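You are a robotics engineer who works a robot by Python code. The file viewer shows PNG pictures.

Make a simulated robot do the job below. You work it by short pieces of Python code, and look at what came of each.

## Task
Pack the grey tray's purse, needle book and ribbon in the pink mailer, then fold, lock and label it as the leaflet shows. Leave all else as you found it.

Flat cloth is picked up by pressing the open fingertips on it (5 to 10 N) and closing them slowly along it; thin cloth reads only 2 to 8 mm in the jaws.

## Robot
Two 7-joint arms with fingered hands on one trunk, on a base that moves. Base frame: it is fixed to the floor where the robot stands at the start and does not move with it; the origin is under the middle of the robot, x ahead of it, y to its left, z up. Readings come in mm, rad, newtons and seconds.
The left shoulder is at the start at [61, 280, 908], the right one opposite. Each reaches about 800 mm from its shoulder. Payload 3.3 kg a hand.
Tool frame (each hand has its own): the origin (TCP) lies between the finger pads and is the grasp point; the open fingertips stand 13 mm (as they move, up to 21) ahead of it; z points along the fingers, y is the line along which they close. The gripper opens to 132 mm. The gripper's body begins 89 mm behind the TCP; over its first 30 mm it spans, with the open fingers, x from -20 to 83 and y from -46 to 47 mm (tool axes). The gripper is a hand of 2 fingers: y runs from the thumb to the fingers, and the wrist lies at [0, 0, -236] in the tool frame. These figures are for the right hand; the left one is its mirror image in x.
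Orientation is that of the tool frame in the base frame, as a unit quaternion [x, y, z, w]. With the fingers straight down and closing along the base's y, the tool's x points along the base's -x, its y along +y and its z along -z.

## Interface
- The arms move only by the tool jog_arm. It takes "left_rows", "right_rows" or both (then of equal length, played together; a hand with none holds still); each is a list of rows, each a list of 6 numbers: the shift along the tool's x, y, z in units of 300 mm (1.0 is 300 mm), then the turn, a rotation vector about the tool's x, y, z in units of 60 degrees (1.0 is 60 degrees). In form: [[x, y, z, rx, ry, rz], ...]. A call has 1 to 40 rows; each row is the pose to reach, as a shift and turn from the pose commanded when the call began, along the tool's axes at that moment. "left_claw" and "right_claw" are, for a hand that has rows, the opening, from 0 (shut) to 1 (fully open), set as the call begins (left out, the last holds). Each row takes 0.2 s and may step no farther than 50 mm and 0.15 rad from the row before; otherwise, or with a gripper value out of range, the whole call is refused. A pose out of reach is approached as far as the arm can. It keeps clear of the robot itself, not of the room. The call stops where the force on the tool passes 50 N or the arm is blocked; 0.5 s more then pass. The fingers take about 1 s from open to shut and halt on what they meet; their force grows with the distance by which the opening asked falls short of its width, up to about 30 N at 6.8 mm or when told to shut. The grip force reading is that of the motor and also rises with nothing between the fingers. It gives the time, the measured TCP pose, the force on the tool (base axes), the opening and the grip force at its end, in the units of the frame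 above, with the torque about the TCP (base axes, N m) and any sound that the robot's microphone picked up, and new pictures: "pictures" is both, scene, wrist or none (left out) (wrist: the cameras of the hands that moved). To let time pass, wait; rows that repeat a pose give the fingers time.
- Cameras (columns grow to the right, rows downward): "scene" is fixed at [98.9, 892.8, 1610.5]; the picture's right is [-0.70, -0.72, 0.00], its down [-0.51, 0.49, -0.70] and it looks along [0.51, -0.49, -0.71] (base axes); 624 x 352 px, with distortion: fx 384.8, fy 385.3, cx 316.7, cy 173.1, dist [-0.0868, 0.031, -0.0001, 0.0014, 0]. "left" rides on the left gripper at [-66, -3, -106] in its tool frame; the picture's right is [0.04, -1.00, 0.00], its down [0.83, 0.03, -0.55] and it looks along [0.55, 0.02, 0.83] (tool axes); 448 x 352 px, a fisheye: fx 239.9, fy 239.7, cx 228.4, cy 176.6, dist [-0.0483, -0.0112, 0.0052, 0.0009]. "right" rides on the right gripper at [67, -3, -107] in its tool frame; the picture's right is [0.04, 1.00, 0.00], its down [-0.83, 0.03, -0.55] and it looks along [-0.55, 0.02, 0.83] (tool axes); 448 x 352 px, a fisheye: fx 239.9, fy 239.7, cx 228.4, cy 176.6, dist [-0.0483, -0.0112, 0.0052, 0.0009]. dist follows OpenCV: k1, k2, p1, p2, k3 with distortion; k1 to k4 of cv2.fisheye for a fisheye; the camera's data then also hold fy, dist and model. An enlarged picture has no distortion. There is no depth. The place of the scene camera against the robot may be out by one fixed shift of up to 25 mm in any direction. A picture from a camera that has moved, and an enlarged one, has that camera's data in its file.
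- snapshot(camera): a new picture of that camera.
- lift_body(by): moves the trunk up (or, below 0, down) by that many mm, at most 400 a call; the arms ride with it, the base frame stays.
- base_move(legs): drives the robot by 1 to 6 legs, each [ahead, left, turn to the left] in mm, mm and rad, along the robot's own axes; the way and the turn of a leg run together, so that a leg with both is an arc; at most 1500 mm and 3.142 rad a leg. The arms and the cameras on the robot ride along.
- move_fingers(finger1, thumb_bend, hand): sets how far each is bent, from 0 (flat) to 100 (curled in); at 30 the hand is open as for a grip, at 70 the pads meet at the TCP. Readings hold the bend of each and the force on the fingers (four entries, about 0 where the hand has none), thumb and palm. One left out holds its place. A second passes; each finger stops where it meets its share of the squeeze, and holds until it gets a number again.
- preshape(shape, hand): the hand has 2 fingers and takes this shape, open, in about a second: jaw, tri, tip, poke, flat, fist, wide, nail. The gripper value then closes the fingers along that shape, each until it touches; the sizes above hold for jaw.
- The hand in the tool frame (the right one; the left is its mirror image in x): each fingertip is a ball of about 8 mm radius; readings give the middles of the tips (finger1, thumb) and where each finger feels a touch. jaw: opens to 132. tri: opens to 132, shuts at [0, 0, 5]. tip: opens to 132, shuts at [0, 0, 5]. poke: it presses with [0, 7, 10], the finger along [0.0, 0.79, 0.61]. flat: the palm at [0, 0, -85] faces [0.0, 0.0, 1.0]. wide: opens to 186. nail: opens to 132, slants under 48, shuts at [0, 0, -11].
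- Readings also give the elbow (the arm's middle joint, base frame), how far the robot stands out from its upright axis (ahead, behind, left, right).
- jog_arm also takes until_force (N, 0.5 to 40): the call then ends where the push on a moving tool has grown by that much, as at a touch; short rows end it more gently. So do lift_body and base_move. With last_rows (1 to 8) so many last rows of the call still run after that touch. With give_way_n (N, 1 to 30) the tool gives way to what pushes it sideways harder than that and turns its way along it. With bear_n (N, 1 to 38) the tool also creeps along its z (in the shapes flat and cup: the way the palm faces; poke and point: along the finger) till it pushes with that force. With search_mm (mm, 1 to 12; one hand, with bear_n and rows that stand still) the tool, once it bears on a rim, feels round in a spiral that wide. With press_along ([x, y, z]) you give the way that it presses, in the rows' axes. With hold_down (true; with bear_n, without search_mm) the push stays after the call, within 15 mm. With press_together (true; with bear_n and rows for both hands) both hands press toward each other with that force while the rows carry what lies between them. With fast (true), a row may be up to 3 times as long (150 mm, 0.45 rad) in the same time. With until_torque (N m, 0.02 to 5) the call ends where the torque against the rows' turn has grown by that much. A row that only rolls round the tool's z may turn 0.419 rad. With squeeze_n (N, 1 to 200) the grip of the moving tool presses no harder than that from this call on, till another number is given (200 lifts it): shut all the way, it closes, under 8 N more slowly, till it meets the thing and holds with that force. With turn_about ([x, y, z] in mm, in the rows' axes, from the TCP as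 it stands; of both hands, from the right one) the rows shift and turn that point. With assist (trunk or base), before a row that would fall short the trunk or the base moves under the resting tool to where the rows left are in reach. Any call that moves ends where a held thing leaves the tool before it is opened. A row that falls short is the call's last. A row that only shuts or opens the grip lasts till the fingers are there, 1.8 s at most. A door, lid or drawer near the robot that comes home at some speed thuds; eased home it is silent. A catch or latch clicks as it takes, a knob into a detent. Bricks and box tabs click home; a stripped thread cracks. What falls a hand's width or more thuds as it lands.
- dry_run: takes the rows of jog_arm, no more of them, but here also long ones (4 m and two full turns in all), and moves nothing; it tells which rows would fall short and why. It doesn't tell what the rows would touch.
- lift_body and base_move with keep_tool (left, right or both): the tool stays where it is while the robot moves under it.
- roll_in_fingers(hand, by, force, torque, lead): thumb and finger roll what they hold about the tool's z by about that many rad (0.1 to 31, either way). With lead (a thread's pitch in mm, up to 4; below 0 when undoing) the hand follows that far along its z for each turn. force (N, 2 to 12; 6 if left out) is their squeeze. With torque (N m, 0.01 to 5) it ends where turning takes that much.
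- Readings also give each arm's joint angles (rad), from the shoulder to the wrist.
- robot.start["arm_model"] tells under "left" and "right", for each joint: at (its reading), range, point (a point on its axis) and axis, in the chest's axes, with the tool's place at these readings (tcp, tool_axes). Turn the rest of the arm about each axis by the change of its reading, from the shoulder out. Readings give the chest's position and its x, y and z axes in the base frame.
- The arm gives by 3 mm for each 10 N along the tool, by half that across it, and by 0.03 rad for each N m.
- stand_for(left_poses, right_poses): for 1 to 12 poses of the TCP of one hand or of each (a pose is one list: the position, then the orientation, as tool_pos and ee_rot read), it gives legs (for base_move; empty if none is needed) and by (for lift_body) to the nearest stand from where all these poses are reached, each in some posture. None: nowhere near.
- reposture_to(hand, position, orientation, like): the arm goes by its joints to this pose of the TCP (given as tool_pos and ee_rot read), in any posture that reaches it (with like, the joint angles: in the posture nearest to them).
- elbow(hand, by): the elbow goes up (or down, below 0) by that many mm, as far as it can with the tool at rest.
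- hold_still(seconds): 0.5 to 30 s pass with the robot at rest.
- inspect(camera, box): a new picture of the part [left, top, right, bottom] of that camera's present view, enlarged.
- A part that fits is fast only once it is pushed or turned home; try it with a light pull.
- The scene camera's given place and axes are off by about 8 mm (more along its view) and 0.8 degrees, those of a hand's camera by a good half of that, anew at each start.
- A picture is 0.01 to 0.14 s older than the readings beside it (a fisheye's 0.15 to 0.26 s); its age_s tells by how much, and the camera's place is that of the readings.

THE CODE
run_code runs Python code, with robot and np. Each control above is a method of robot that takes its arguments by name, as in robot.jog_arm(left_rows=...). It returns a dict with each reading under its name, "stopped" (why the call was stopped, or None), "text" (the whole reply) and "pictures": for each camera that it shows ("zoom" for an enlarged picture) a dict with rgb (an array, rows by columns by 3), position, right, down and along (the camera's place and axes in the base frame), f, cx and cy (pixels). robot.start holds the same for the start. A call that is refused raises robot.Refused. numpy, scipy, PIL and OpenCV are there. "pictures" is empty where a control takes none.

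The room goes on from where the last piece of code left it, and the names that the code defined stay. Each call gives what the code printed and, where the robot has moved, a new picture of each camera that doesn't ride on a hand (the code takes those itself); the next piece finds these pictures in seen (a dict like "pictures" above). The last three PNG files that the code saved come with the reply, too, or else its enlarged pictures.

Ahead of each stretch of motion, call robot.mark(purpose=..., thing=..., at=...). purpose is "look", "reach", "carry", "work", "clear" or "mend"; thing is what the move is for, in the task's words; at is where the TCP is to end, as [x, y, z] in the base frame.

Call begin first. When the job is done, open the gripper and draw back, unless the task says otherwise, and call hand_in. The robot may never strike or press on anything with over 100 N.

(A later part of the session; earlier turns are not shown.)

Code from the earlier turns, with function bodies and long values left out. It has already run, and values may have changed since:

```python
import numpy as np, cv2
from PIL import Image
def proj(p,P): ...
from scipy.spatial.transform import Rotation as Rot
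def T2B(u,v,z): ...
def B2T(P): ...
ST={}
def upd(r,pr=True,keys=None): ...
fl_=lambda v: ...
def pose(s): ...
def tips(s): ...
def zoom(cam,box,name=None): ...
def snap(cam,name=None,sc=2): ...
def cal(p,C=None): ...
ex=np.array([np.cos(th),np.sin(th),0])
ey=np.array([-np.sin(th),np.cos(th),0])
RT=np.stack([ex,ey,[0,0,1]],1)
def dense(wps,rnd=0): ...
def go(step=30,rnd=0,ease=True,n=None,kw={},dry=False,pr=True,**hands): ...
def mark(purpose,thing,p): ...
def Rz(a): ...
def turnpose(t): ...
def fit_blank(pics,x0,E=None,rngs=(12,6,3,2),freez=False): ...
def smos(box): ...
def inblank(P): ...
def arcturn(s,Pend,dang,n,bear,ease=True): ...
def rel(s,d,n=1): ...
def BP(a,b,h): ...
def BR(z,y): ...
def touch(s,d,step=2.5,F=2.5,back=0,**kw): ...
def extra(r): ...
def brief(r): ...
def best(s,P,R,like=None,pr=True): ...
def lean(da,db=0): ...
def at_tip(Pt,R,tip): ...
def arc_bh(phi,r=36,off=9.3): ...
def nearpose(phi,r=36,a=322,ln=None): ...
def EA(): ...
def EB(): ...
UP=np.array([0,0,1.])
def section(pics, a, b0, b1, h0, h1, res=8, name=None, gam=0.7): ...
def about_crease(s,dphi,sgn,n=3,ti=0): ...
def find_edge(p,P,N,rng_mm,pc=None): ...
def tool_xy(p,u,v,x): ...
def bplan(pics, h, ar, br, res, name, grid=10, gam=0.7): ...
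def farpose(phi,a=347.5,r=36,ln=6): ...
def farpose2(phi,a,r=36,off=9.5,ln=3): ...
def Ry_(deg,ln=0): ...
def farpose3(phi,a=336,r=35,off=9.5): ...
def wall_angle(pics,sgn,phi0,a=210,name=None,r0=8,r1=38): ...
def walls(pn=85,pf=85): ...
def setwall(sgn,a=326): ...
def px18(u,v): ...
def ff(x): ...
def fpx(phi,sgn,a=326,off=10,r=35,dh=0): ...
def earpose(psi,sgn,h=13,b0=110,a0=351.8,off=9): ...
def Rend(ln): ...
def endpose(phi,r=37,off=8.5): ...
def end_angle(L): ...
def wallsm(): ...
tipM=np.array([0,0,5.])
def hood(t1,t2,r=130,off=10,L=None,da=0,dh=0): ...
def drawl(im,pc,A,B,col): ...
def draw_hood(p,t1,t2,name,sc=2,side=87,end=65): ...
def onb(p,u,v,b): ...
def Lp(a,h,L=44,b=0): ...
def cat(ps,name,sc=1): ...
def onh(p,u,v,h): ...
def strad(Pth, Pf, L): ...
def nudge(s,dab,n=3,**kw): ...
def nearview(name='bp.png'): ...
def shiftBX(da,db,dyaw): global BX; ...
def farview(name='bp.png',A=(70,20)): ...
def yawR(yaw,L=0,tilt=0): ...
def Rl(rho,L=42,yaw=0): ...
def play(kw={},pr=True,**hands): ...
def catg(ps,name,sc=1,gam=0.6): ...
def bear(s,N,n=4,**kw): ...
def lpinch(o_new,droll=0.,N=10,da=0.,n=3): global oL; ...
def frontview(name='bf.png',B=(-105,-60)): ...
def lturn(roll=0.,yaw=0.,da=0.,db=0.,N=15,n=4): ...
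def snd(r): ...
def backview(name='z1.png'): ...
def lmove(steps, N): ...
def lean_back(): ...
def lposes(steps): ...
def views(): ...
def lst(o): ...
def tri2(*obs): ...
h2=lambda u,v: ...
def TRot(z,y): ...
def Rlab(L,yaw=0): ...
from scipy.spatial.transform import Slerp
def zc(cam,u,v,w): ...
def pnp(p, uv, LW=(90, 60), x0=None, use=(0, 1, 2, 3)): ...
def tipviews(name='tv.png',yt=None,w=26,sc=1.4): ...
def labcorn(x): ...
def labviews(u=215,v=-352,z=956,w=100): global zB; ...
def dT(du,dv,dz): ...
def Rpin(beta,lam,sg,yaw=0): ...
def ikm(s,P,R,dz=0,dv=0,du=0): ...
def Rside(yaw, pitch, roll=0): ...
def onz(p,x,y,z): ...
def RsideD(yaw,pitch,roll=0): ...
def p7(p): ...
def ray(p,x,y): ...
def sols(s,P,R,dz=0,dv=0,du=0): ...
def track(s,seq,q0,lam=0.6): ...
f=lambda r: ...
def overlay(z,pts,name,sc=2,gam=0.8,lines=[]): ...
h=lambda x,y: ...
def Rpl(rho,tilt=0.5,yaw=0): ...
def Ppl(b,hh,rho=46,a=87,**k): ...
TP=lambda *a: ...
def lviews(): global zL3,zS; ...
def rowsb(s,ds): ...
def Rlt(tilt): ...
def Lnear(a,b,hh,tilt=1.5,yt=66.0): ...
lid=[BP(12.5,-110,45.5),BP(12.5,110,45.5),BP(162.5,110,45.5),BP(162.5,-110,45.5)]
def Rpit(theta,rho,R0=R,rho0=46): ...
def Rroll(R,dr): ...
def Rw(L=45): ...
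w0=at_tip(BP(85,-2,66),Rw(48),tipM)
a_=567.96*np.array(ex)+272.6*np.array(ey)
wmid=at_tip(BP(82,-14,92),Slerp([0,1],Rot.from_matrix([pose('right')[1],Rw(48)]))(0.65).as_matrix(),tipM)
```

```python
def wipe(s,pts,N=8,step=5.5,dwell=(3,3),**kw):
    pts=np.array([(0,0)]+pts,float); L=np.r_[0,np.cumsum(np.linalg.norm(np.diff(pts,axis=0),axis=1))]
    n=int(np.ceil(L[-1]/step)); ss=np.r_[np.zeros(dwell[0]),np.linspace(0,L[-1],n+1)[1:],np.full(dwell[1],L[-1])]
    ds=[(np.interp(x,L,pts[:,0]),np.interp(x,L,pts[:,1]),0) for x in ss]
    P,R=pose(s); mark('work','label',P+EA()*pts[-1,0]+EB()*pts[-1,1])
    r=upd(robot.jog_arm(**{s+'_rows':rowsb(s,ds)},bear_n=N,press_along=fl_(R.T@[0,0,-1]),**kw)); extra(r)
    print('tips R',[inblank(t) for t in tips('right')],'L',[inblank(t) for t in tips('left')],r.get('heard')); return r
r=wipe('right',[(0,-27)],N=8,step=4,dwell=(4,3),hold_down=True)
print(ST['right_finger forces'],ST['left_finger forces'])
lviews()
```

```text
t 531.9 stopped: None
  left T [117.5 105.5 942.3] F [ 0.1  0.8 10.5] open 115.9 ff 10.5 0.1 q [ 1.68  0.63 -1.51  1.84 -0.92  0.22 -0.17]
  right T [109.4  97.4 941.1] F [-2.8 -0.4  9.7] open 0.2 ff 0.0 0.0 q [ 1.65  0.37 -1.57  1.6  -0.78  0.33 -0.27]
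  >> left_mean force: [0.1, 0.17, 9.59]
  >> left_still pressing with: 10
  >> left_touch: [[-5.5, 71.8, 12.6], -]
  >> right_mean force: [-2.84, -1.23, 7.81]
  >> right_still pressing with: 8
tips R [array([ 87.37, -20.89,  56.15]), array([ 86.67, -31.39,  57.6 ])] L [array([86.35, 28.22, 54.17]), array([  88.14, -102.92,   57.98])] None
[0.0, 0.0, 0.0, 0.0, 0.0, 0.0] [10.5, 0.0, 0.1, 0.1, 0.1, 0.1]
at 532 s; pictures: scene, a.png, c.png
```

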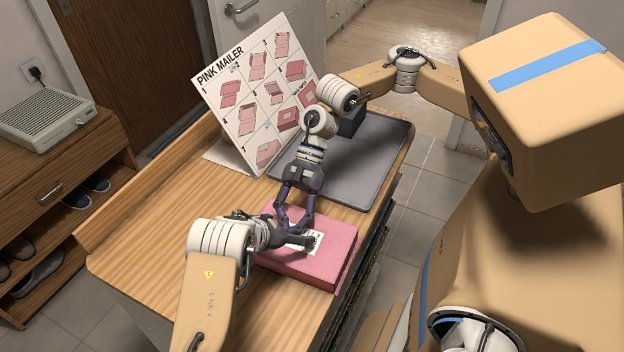

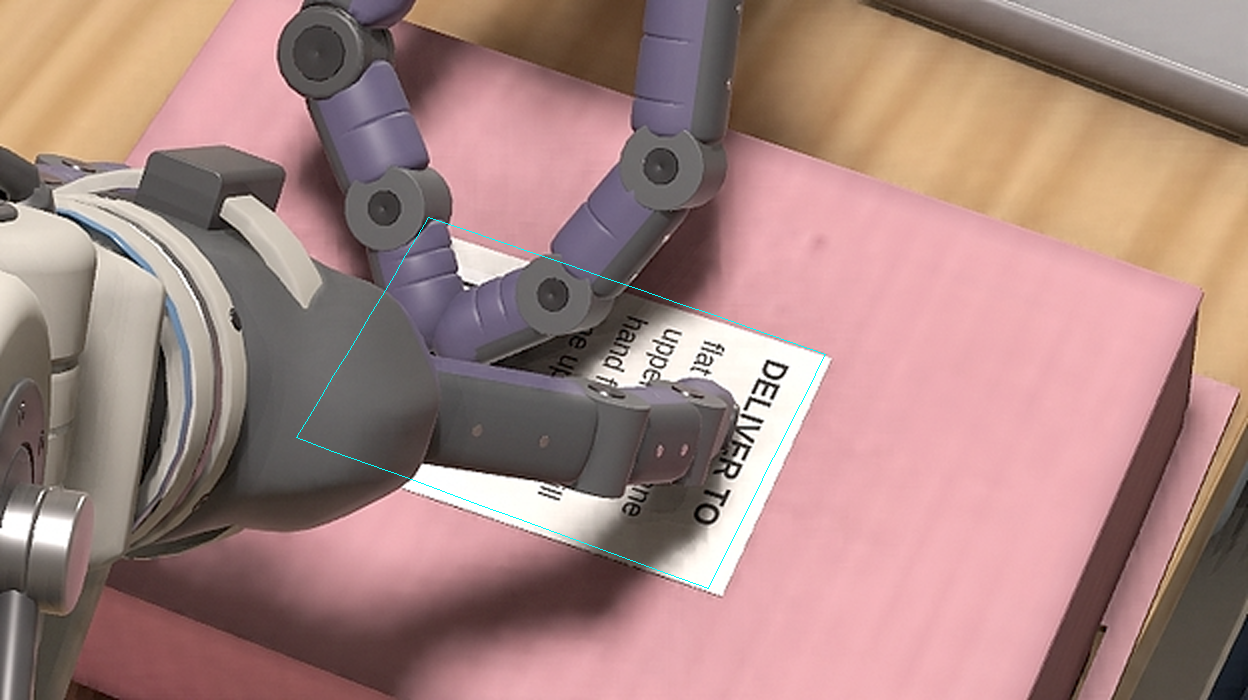

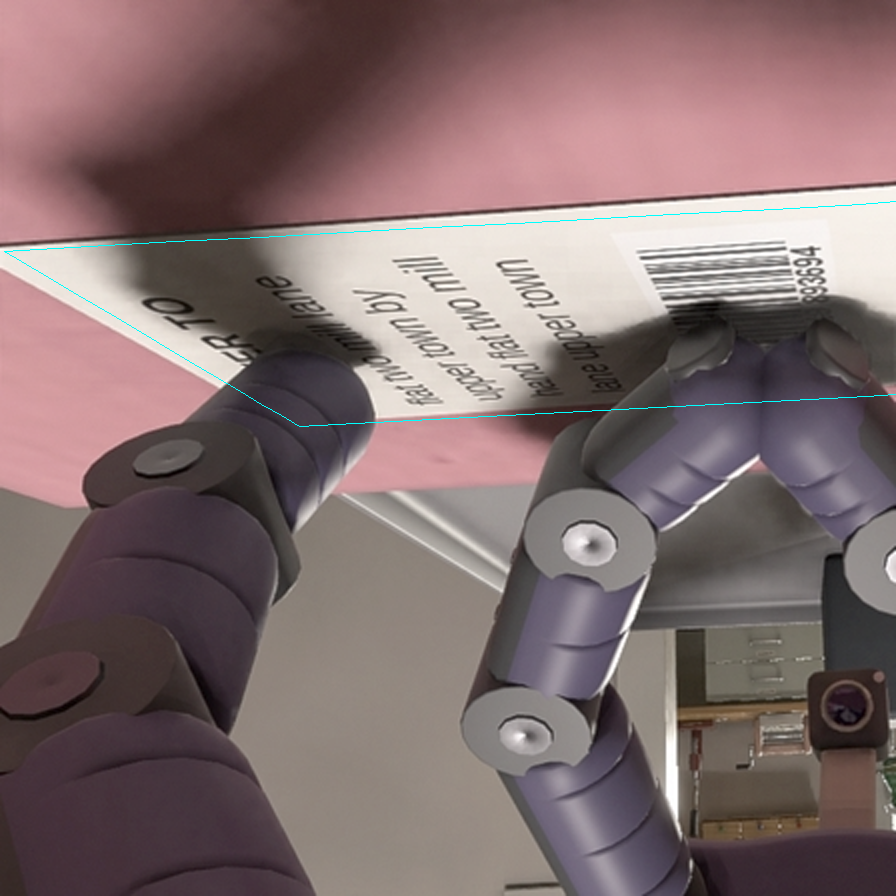

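```python
r=wipe('right',[(0,-21),(19,-21),(19,12),(-20,12),(-20,-21),(0,-21)],N=8,step=6,dwell=(1,2),hold_down=True)
print(ST['right_finger forces'],ST['left_finger forces'])
lviews()
```

```text
t 538.2 stopped: None
  left T [114.6 106.  942.6] F [-3.1  2.3 10.1] open 114.6 ff 10.5 0.0 q [ 1.68  0.63 -1.51  1.84 -0.92  0.23 -0.17]
  right T [131.1  96.4 940.3] F [ 1.3 -3.8  9.6] open 0.2 ff 0.1 0.0 q [ 1.65  0.32 -1.57  1.47 -0.81  0.39 -0.33]
  >> left_mean force: [-4.23, -0.1, 11.04]
  >> left_still pressing with: 10
  >> left_touch: [[-4.0, 70.0, 13.7], -]
  >> right_mean force: [1.97, -2.89, 7.94]
  >> right_still pressing with: 8
tips R [array([ 84.57, -41.84,  55.28]), array([ 83.86, -52.03,  56.07])] L [array([88.81, 30.85, 56.49]), array([ 89.21, -98.84,  58.6 ])] None
[0.1, 0.0, 0.1, 0.1, 0.0, 0.0] [10.5, 0.1, 0.0, 0.0, 0.0, 0.1]
at 538 s; pictures: scene, a.png, c.png
```

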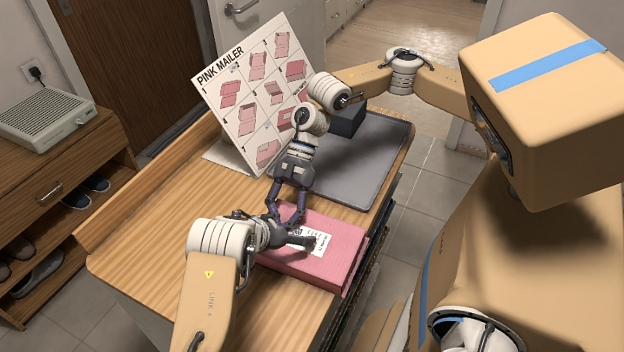

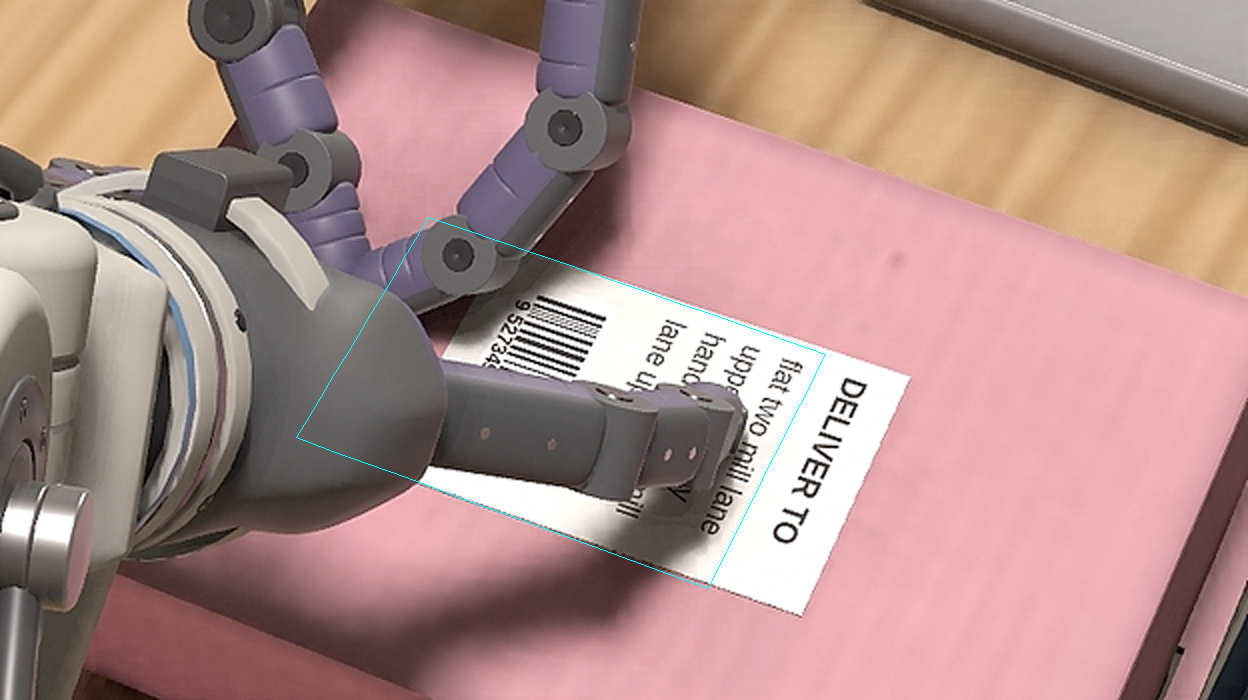

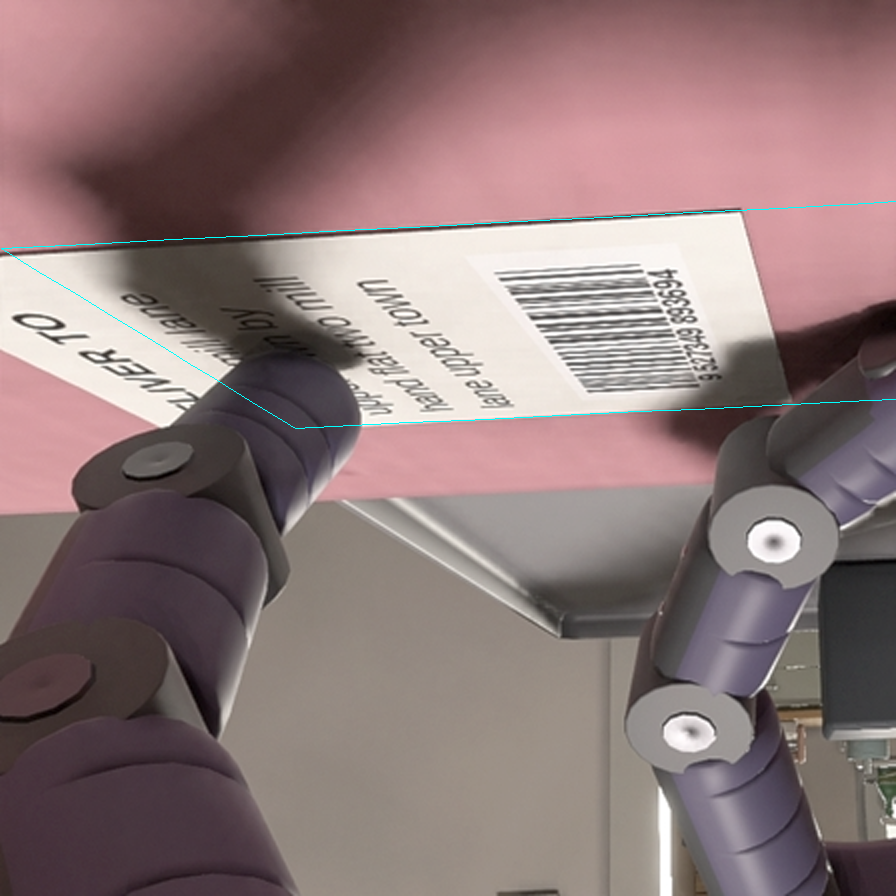

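```python
ds=[(0,-x,0) for x in (1.5,5,10,16,22,28,33,35,35,35)]
mark('mend','pink mailer',pose('right')[0]-EB()*35)
r=upd(robot.jog_arm(left_rows=rowsb('left',ds),right_rows=rowsb('right',ds))); extra(r)
print([inblank(t) for t in tips('right')],[inblank(t) for t in tips('left')])
lviews()
zS0=zoom('scene',[235,190,375,300]); overlay(zS0,lid,'b.png')
```

```text
t 540.4 stopped: None
  left T [151.8 108.6 942.3] F [-2.6  0.2  8.2] open 114.3 ff 7.8 0.0 q [ 1.69  0.57 -1.54  1.65 -0.93  0.3  -0.28]
  right T [165.2  99.3 939.7] F [-3.1 -0.5  8.9] open 0.2 ff 0.0 0.0 q [ 1.68  0.23 -1.62  1.23 -0.81  0.52 -0.42]
  >> left_mean force: [-2.42, -1.68, 8.12]
  >> left_touch: [[-5.4, 71.0, 12.6], -]
  >> right_mean force: [-3.64, -1.07, 8.76]
[array([ 85.44, -76.08,  54.71]), array([ 84.79, -86.28,  55.47])] [array([89.14, -4.78, 54.55]), array([  88.53, -137.92,   58.62])]
at 540 s; pictures: scene, a.png, c.png, b.png
```

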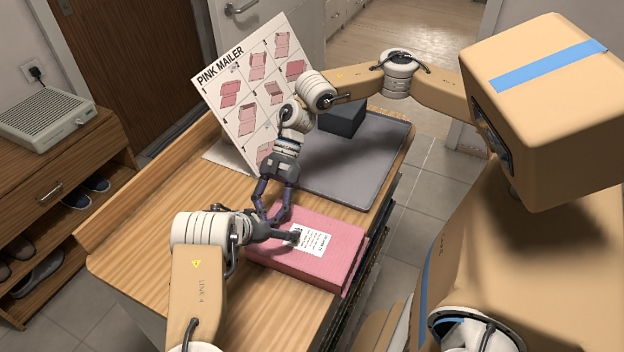

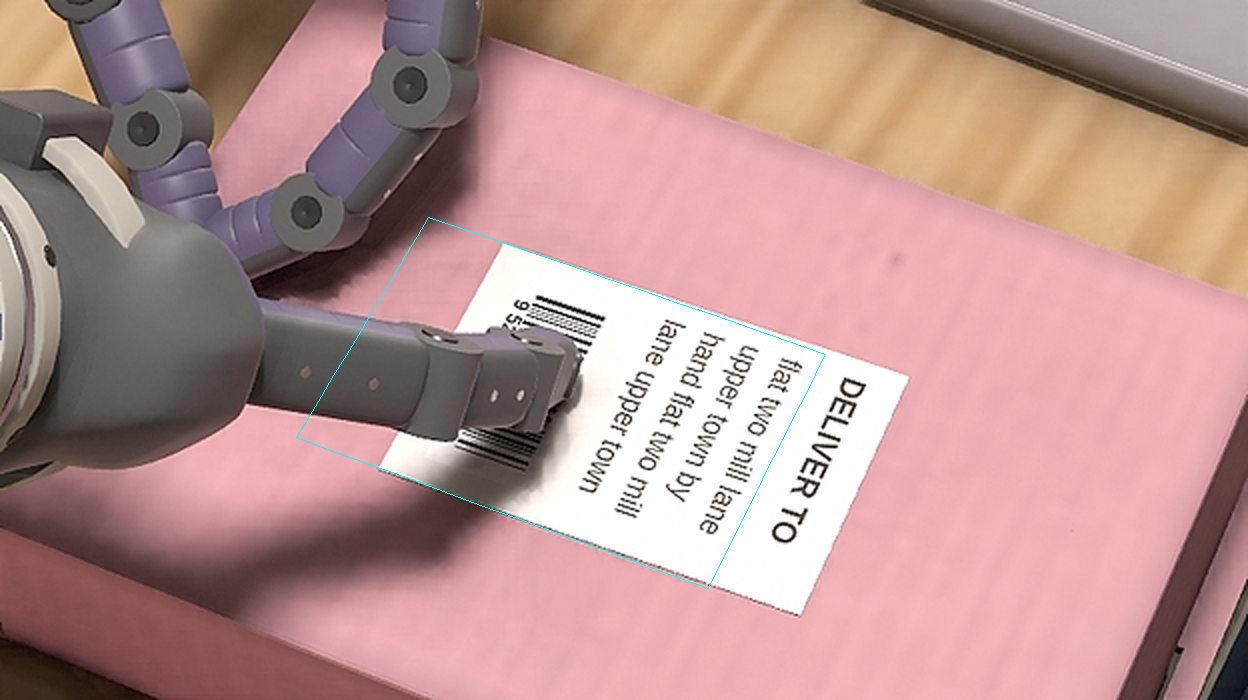

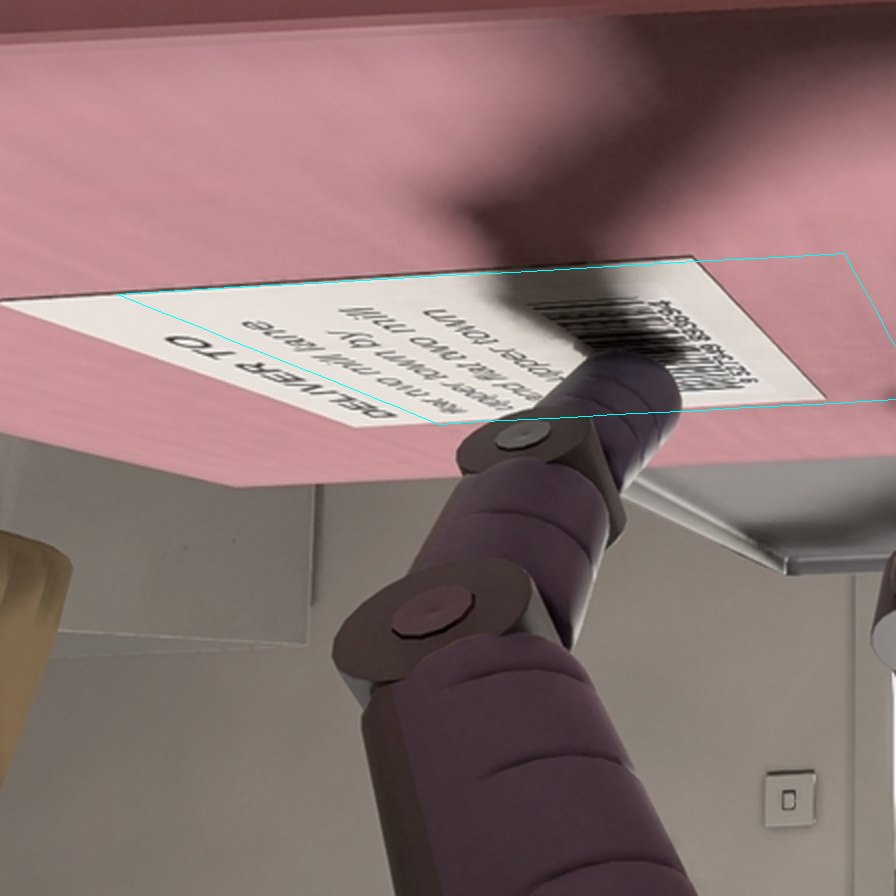

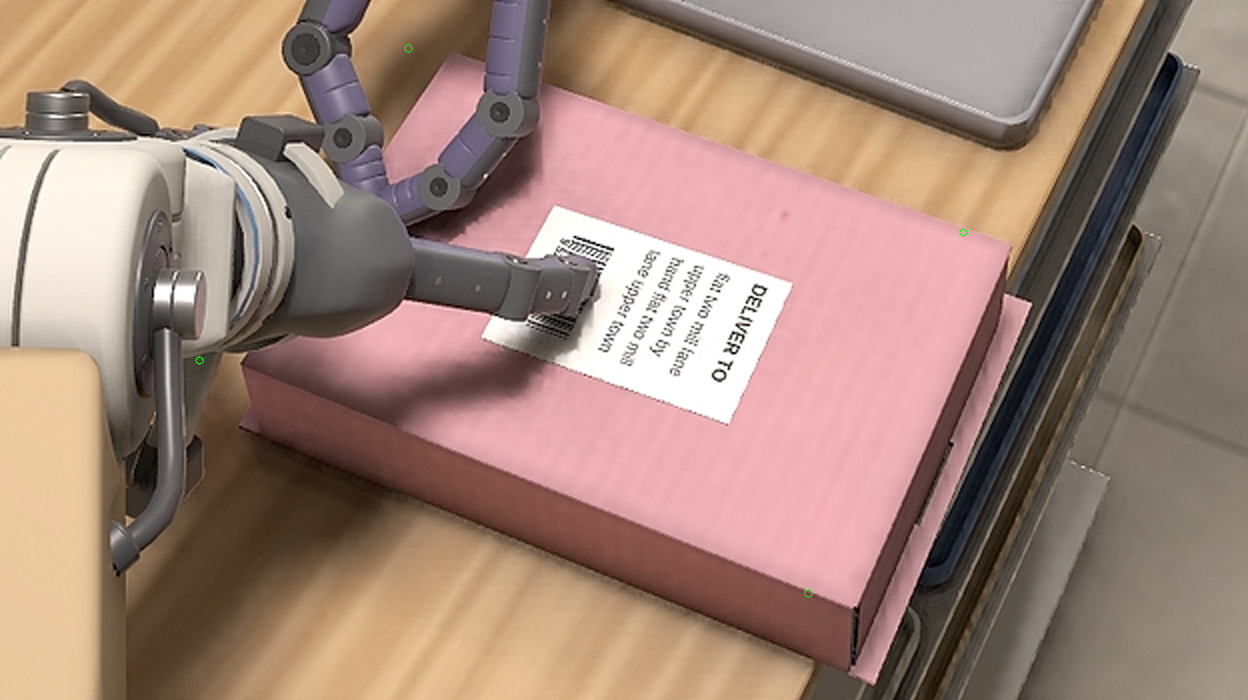

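```python
r=wipe('left',[(0,-15)],N=10,step=4,dwell=(1,4),hold_down=True)
print(ST['left_finger forces'],ST['left_touch'])
P,R=pose('right')
Rrest=at_tip(T2B(120,-120,1075),Rw(40),tipM)
mark('clear','label',Rrest)
r=go(right=[(P+UP*22-EA()*5,R),Rrest],step=35,rnd=12,kw=dict(right_claw=0.5))
zS0=zoom('scene',[235,190,375,300]); overlay(zS0,lid,'b.png')
print(onh(zS0,*h(452,52),45.5),onh(zS0,*h(1008,243),45.5),onh(zS0,*h(855,607),45.5),onh(zS0,*h(243,362),45.5))
```

```text
t 542.7 stopped: None
  left T [166.3 108.8 942.1] F [-4.8 -0.3 10.1] open 115.3 ff 10.4 0.1 q [ 1.7   0.54 -1.55  1.56 -0.93  0.35 -0.33]
  right T [165.4  99.4 939.7] F [-2.8 -0.6  9.2] open 0.2 ff 0.0 0.1 q [ 1.68  0.23 -1.62  1.23 -0.81  0.52 -0.42]
  >> left_mean force: [-3.66, -1.44, 10.4]
  >> left_still pressing with: 10
  >> left_touch: [[-4.5, 71.2, 12.2], -]
  >> right_mean force: [-3.18, -1.33, 8.94]
tips R [array([ 85.47, -76.32,  54.7 ]), array([ 84.8 , -86.51,  55.47])] L [array([ 88.57, -19.17,  54.67]), array([  87.96, -152.33,   58.11])] None
[10.4, 0.0, 0.1, 0.0, 0.1, 0.0] [[-4.5, 71.2, 12.2], None]
t 545.9 stopped: None
  left T [166.8 109.8 942. ] F [-0.5  2.6  9.3] open 113.5 ff 10.1 0.0 q [ 1.7   0.54 -1.55  1.56 -0.94  0.35 -0.32]
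  right T [ 121.3 -122.2 1078. ] F [ 0.9 -0.8  0.1] open 91.1 ff 0.0 0.0 q [ 2.16  0.7  -1.72  1.46 -1.24  0.89 -0.61]
  >> left_still pressing with: 10
  >> left_touch: [[-5.4, 70.5, 13.5], -]
[  7.87 -93.84  45.5 ] [ 10.94 125.97  45.5 ] [161.29 125.23  45.5 ] [157.47 -95.82  45.5 ]
at 546 s; pictures: scene, b.png
```

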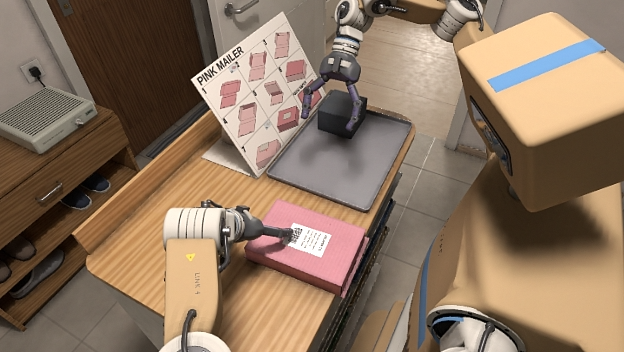

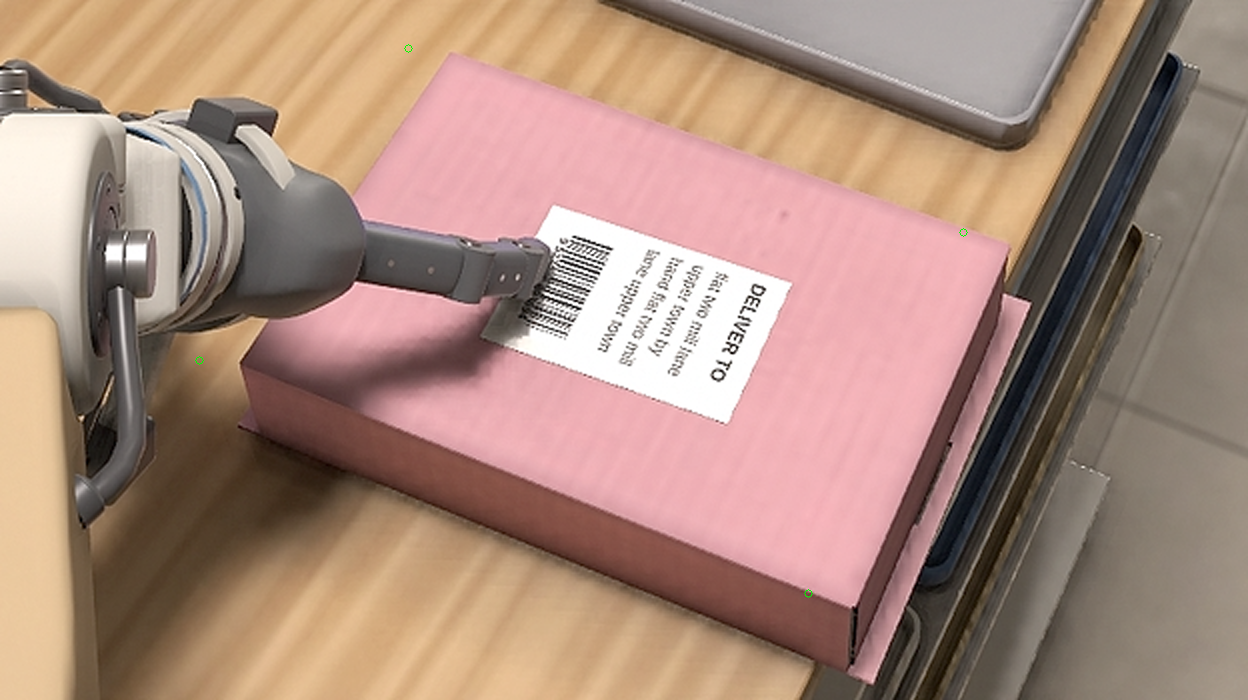

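```python
def Lhook(a,b,hh,tilt=13,yaw=0):
    R=Rot.from_euler('z',yaw,degrees=True).as_matrix()@Rlt(tilt); sg=np.sign(R[:,1]@EB()); return at_tip(BP(a,b,hh),R,np.array([0,sg*66,5.]))
for yw in (0,-15,-25):
    k=Lhook(88,143,33,13,yw); best('left',*k); print([inblank(k[0]+k[1]@np.array(t)) for t in ([0,66,5],[0,-66,5],[-92,0,-125],[0,0,-236])])
P,R=pose('left')
wl=[(P+UP*18,R),Lhook(88,143,70,13,-18),Lhook(88,143,33,13,-18)]
go(left=wl,step=30,rnd=12,dry=True)
```

```text
left none in family; others 1
[array([ 88., 143.,  33.]), array([88.  , 14.38, 62.69]), array([243.36,  86.58,  82.  ]), array([249.26, 118.98, 222.35])]
left none in family; others 0
[array([ 88., 143.,  33.]), array([54.71, 18.77, 62.69]), array([223.46,  48.29,  82.  ]), array([237.55,  78.06, 222.35])]
left [ -2.  71. 933.] [ 1.72  0.61 -1.61  2.18 -0.78  0.14 -0.36] 0.34 elbow [  -7.  480. 1159.]
[array([ 88., 143.,  33.]), array([33.64, 26.43, 62.69]), array([204.95,  26.21,  82.  ]), array([224.  ,  53.08, 222.35])]
DRY: every row is in reach
left fingertips at the last pose, as now bent (base frame): [[359.0, 512.0, 907.0], [484.0, 523.0, 938.0]]
at 546 s; pictures: scene
```

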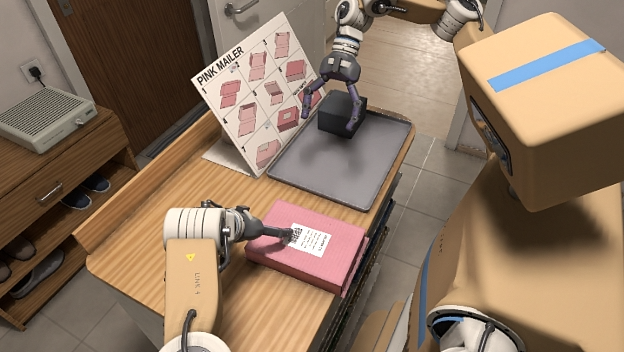

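```python
wl=[(P+UP*18,R),Lhook(88,143,70,13,-25),Lhook(88,143,33,13,-25)]
mark('mend','pink mailer',Lhook(88,94,33,13,-25))
r=go(left=wl,step=30,rnd=12)
print([inblank(t) for t in tips('left')])
if r is not None and r['stopped'] is None:
    r=upd(robot.jog_arm(left_rows=rowsb('left',[(0,-x,0) for x in (5,11,18,26,34,41,46,49)]),until_force=4)); extra(r)
print([inblank(t) for t in tips('left')],r.get('heard'))
zS0=zoom('scene',[235,180,375,300]); overlay(zS0,[],'b.png')
```

```text
t 548.9 stopped: None
  left T [ -1.7  71.2 928.1] F [-0.4  0.1 -0.2] open 114.2 ff 0.0 0.0 q [ 1.64  0.61 -1.5   2.2  -0.87  0.08 -0.35]
  right T [ 121.3 -123.2 1077.5] F [ 0.4 -0.4  0.6] open 91.1 ff 0.0 0.0 q [ 2.17  0.7  -1.72  1.45 -1.25  0.89 -0.61]
[array([ 85.96, 142.14,  26.52]), array([34.35, 27.49, 57.55])]
t 551.3 stopped: None
  left T [ 49.1  73.8 927. ] F [-0.6 -0.1  1. ] open 114.5 ff 0.8 0.0 q [ 1.64  0.58 -1.51  1.98 -0.88  0.2  -0.51]
  right T [ 121.2 -123.3 1077.5] F [ 0.8 -0.2 -0.1] open 91.1 ff 0.0 0.0 q [ 2.17  0.7  -1.72  1.45 -1.25  0.89 -0.61]
  >> left_touch: [[-5.8, 59.9, -22.4], -]
[array([86.32, 91.82, 25.8 ]), array([ 33.81, -23.35,  56.28])] None
at 551 s; pictures: scene, b.png
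```

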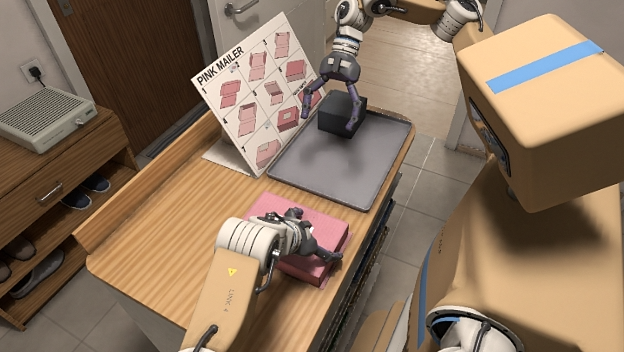

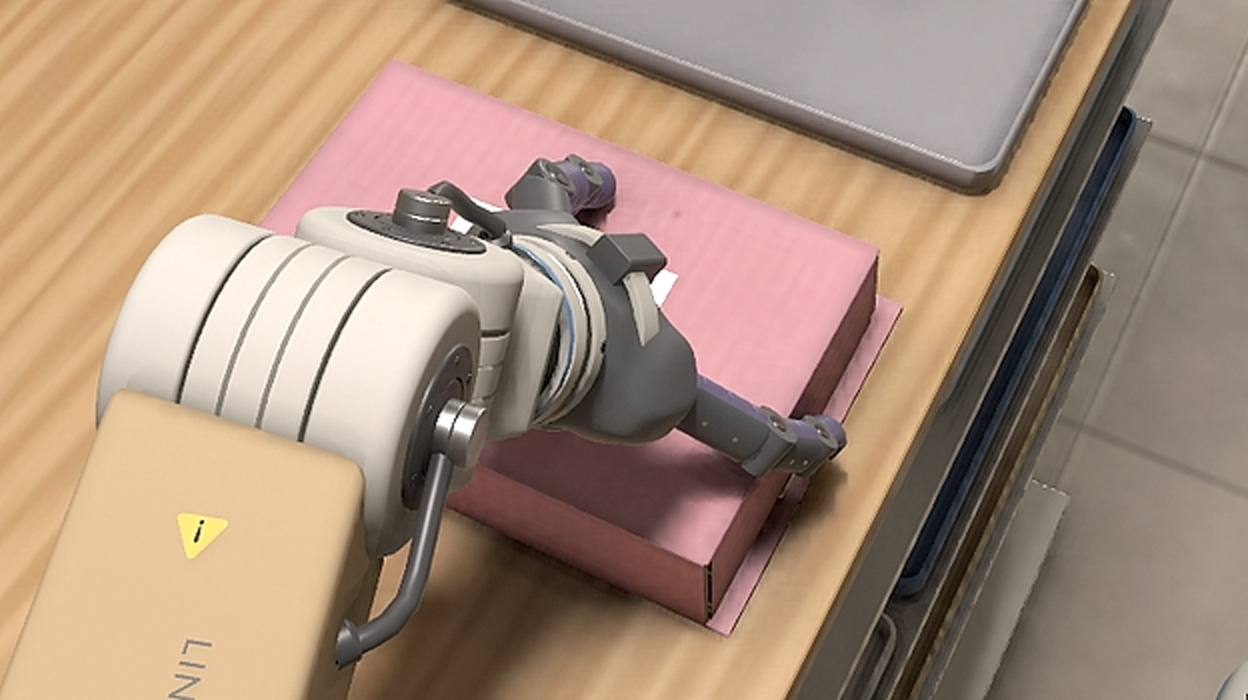

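```python
P,R=pose('left')
Lrest=at_tip(T2B(120,290,1060),Rl(0,35),tipM)
mark('clear','pink mailer',Lrest)
r=go(left=[(P+EB()*12+UP*6,R),(P+EB()*14+UP*55,R),Lrest],step=35,rnd=10)
zS0=zoom('scene',[225,180,365,295]); overlay(zS0,[],'b.png')
s=snap('left','l0.png'); s=snap('scene','s0.png')
```

```text
t 554.7 stopped: None
  left T [ 120.1  292.4 1065.6] F [ 0.3 -0.3  0.1] open 114.5 ff 0.0 0.0 q [ 2.23  0.89 -1.75  1.62 -1.3   0.78 -0.52]
  right T [ 122.2 -121.8 1077.8] F [0.3 0.8 0.8] open 91.1 ff 0.0 0.1 q [ 2.16  0.7  -1.72  1.46 -1.24  0.89 -0.61]
at 555 s; pictures: scene, b.png, l0.png, s0.png
```

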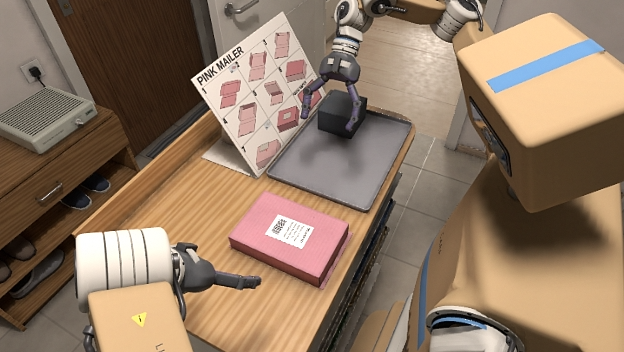

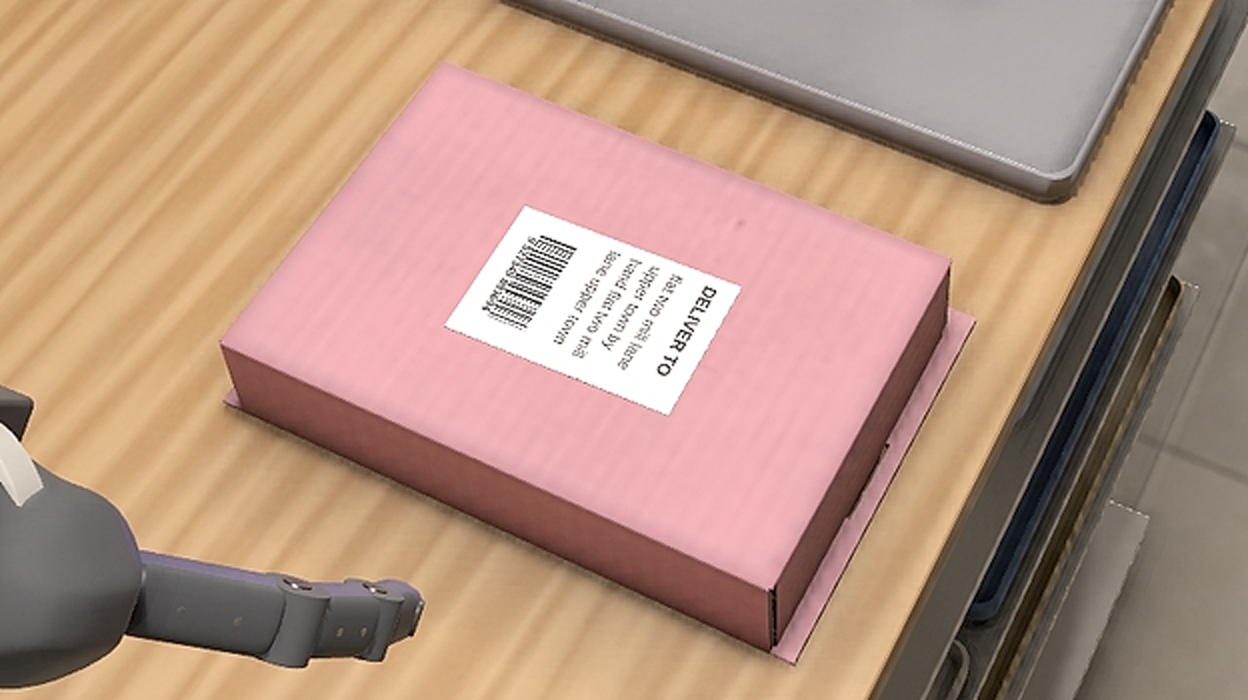

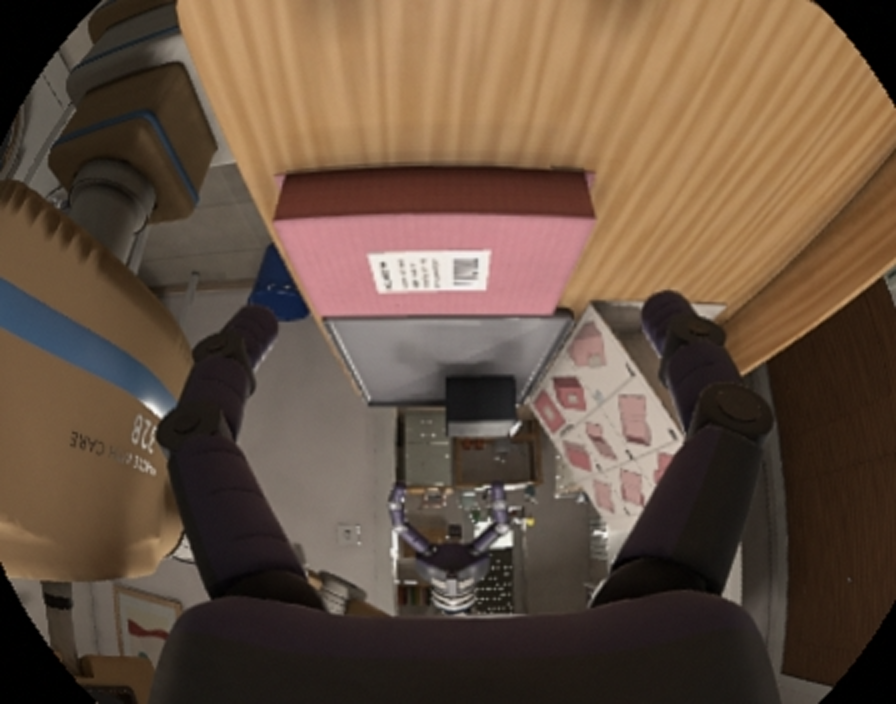

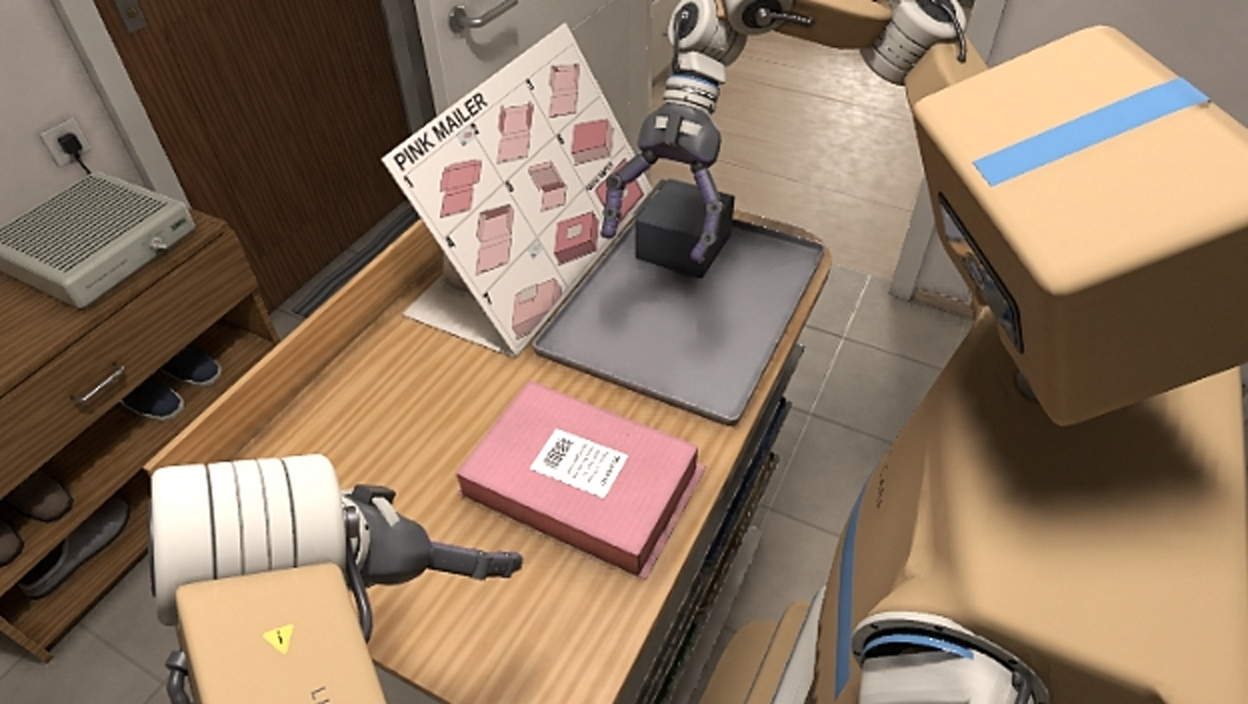

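```python
lc=np.array([onh(zS0,*h(*uv),45.5) for uv in ((445,62),(950,260),(772,590),(220,342))])
lb=np.array([onh(zS0,*h(*uv),46) for uv in ((525,205),(741,285),(669,415),(444,326))])
ang=lambda q:np.degrees(np.arctan2(*((q[1]-q[0])+(q[2]-q[3]))[:2]))
print('lid',lc.mean(0),ang(lc),'label',lb.mean(0),ang(lb),'sides',np.linalg.norm(lb[1]-lb[0]),np.linalg.norm(lb[2]-lb[1]))
zl=zoom('left',[175,110,255,160]); pr_=snap('right'); c=proj(cal(pr_),BP(80,-40,30)[None])[0]; print(c)
zr=zoom('right',[max(0,c[0]-100),max(0,c[1]-80),min(447,c[0]+100),min(351,c[1]+80)])
catg([zl,zr],'a.png',1.5,0.8)
zf=zoom('scene',[245,70,335,172]); catg([zf],'b.png',2,0.9)
now=snap('scene')['rgb']; st=robot.start['pictures']['scene']['rgb']
Image.fromarray(cv2.resize(np.hstack([st[0:230,170:430],now[0:230,170:430]]),None,fx=2.4,fy=2.4,interpolation=cv2.INTER_CUBIC)).save('c.png')
```

```text
lid [ 79.35 -28.11  45.5 ] 3.6331543916993776 label [ 81.41 -26.03  46.  ] 1.6496924129169999 sides 90.11372023056805 61.083992456024546
[222.42 114.18]
at 555 s; pictures: a.png, b.png, c.png
```

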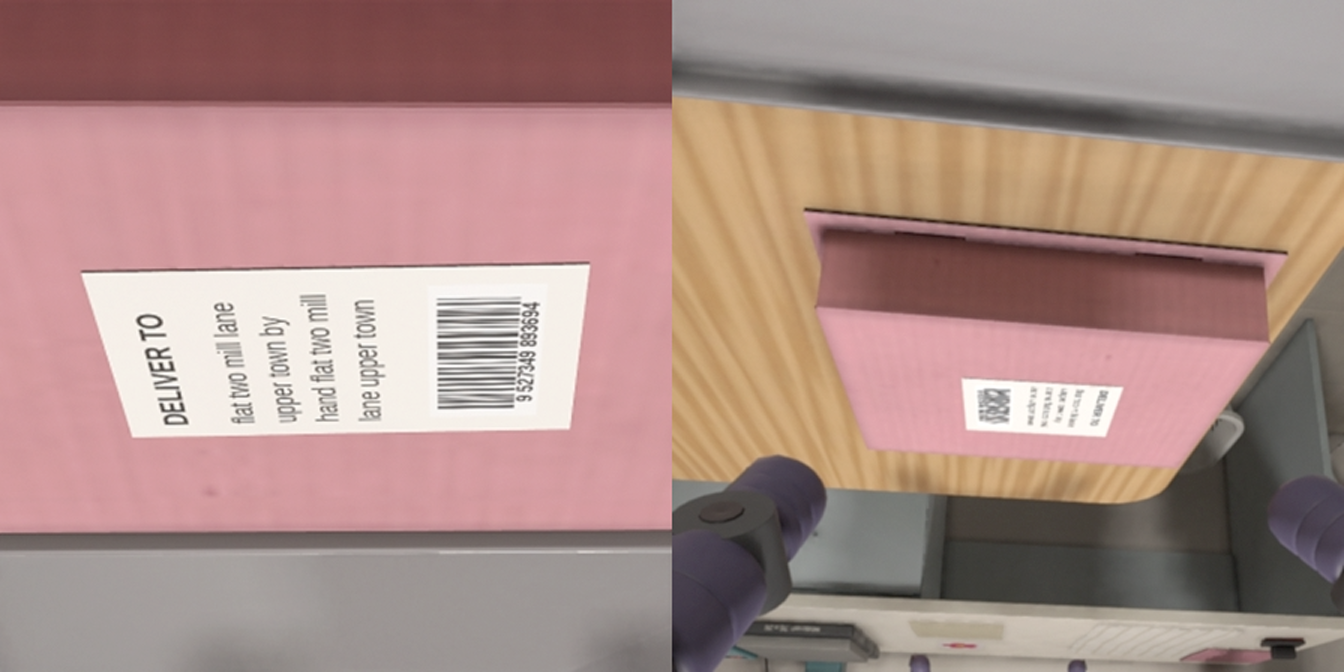

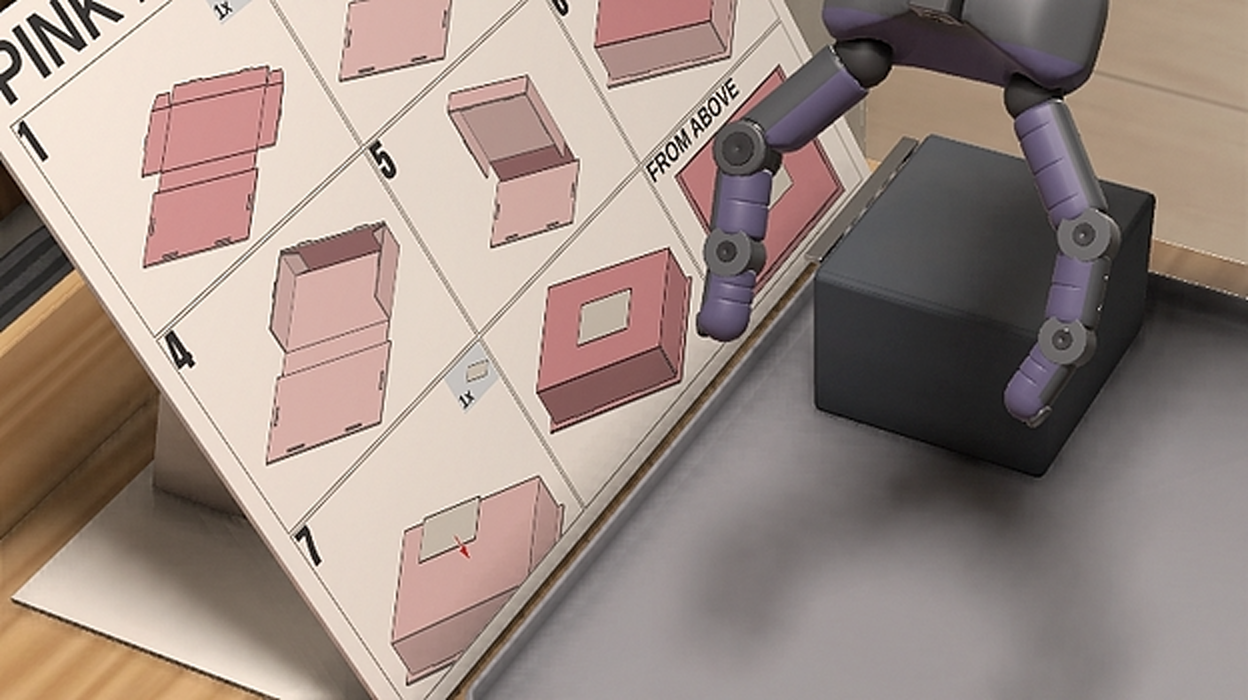

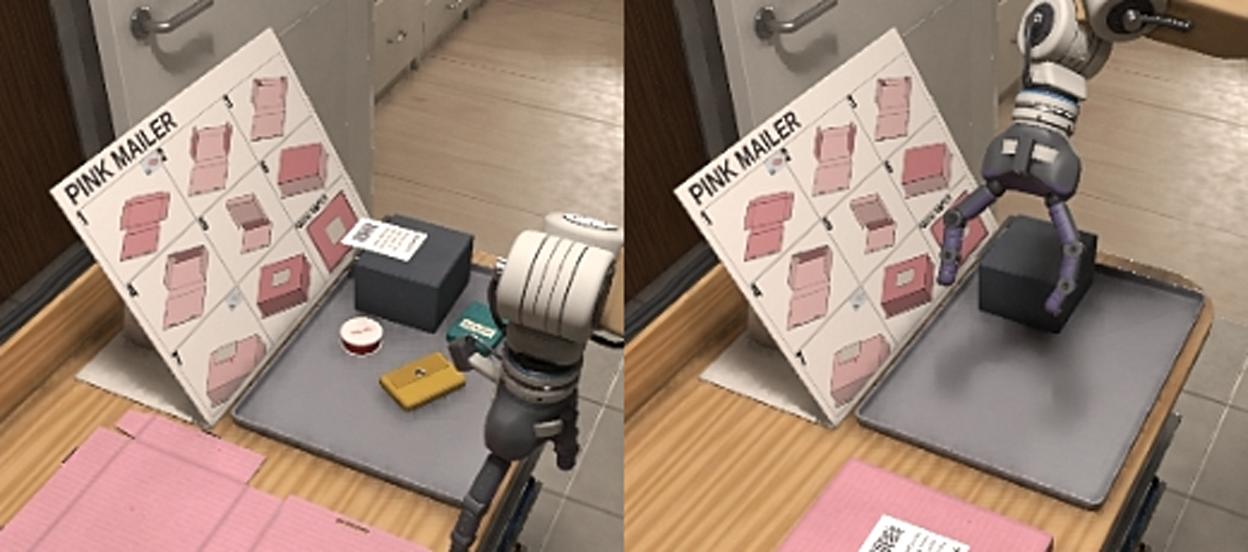

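Request:
hand_in()

```text
Handed in.
```

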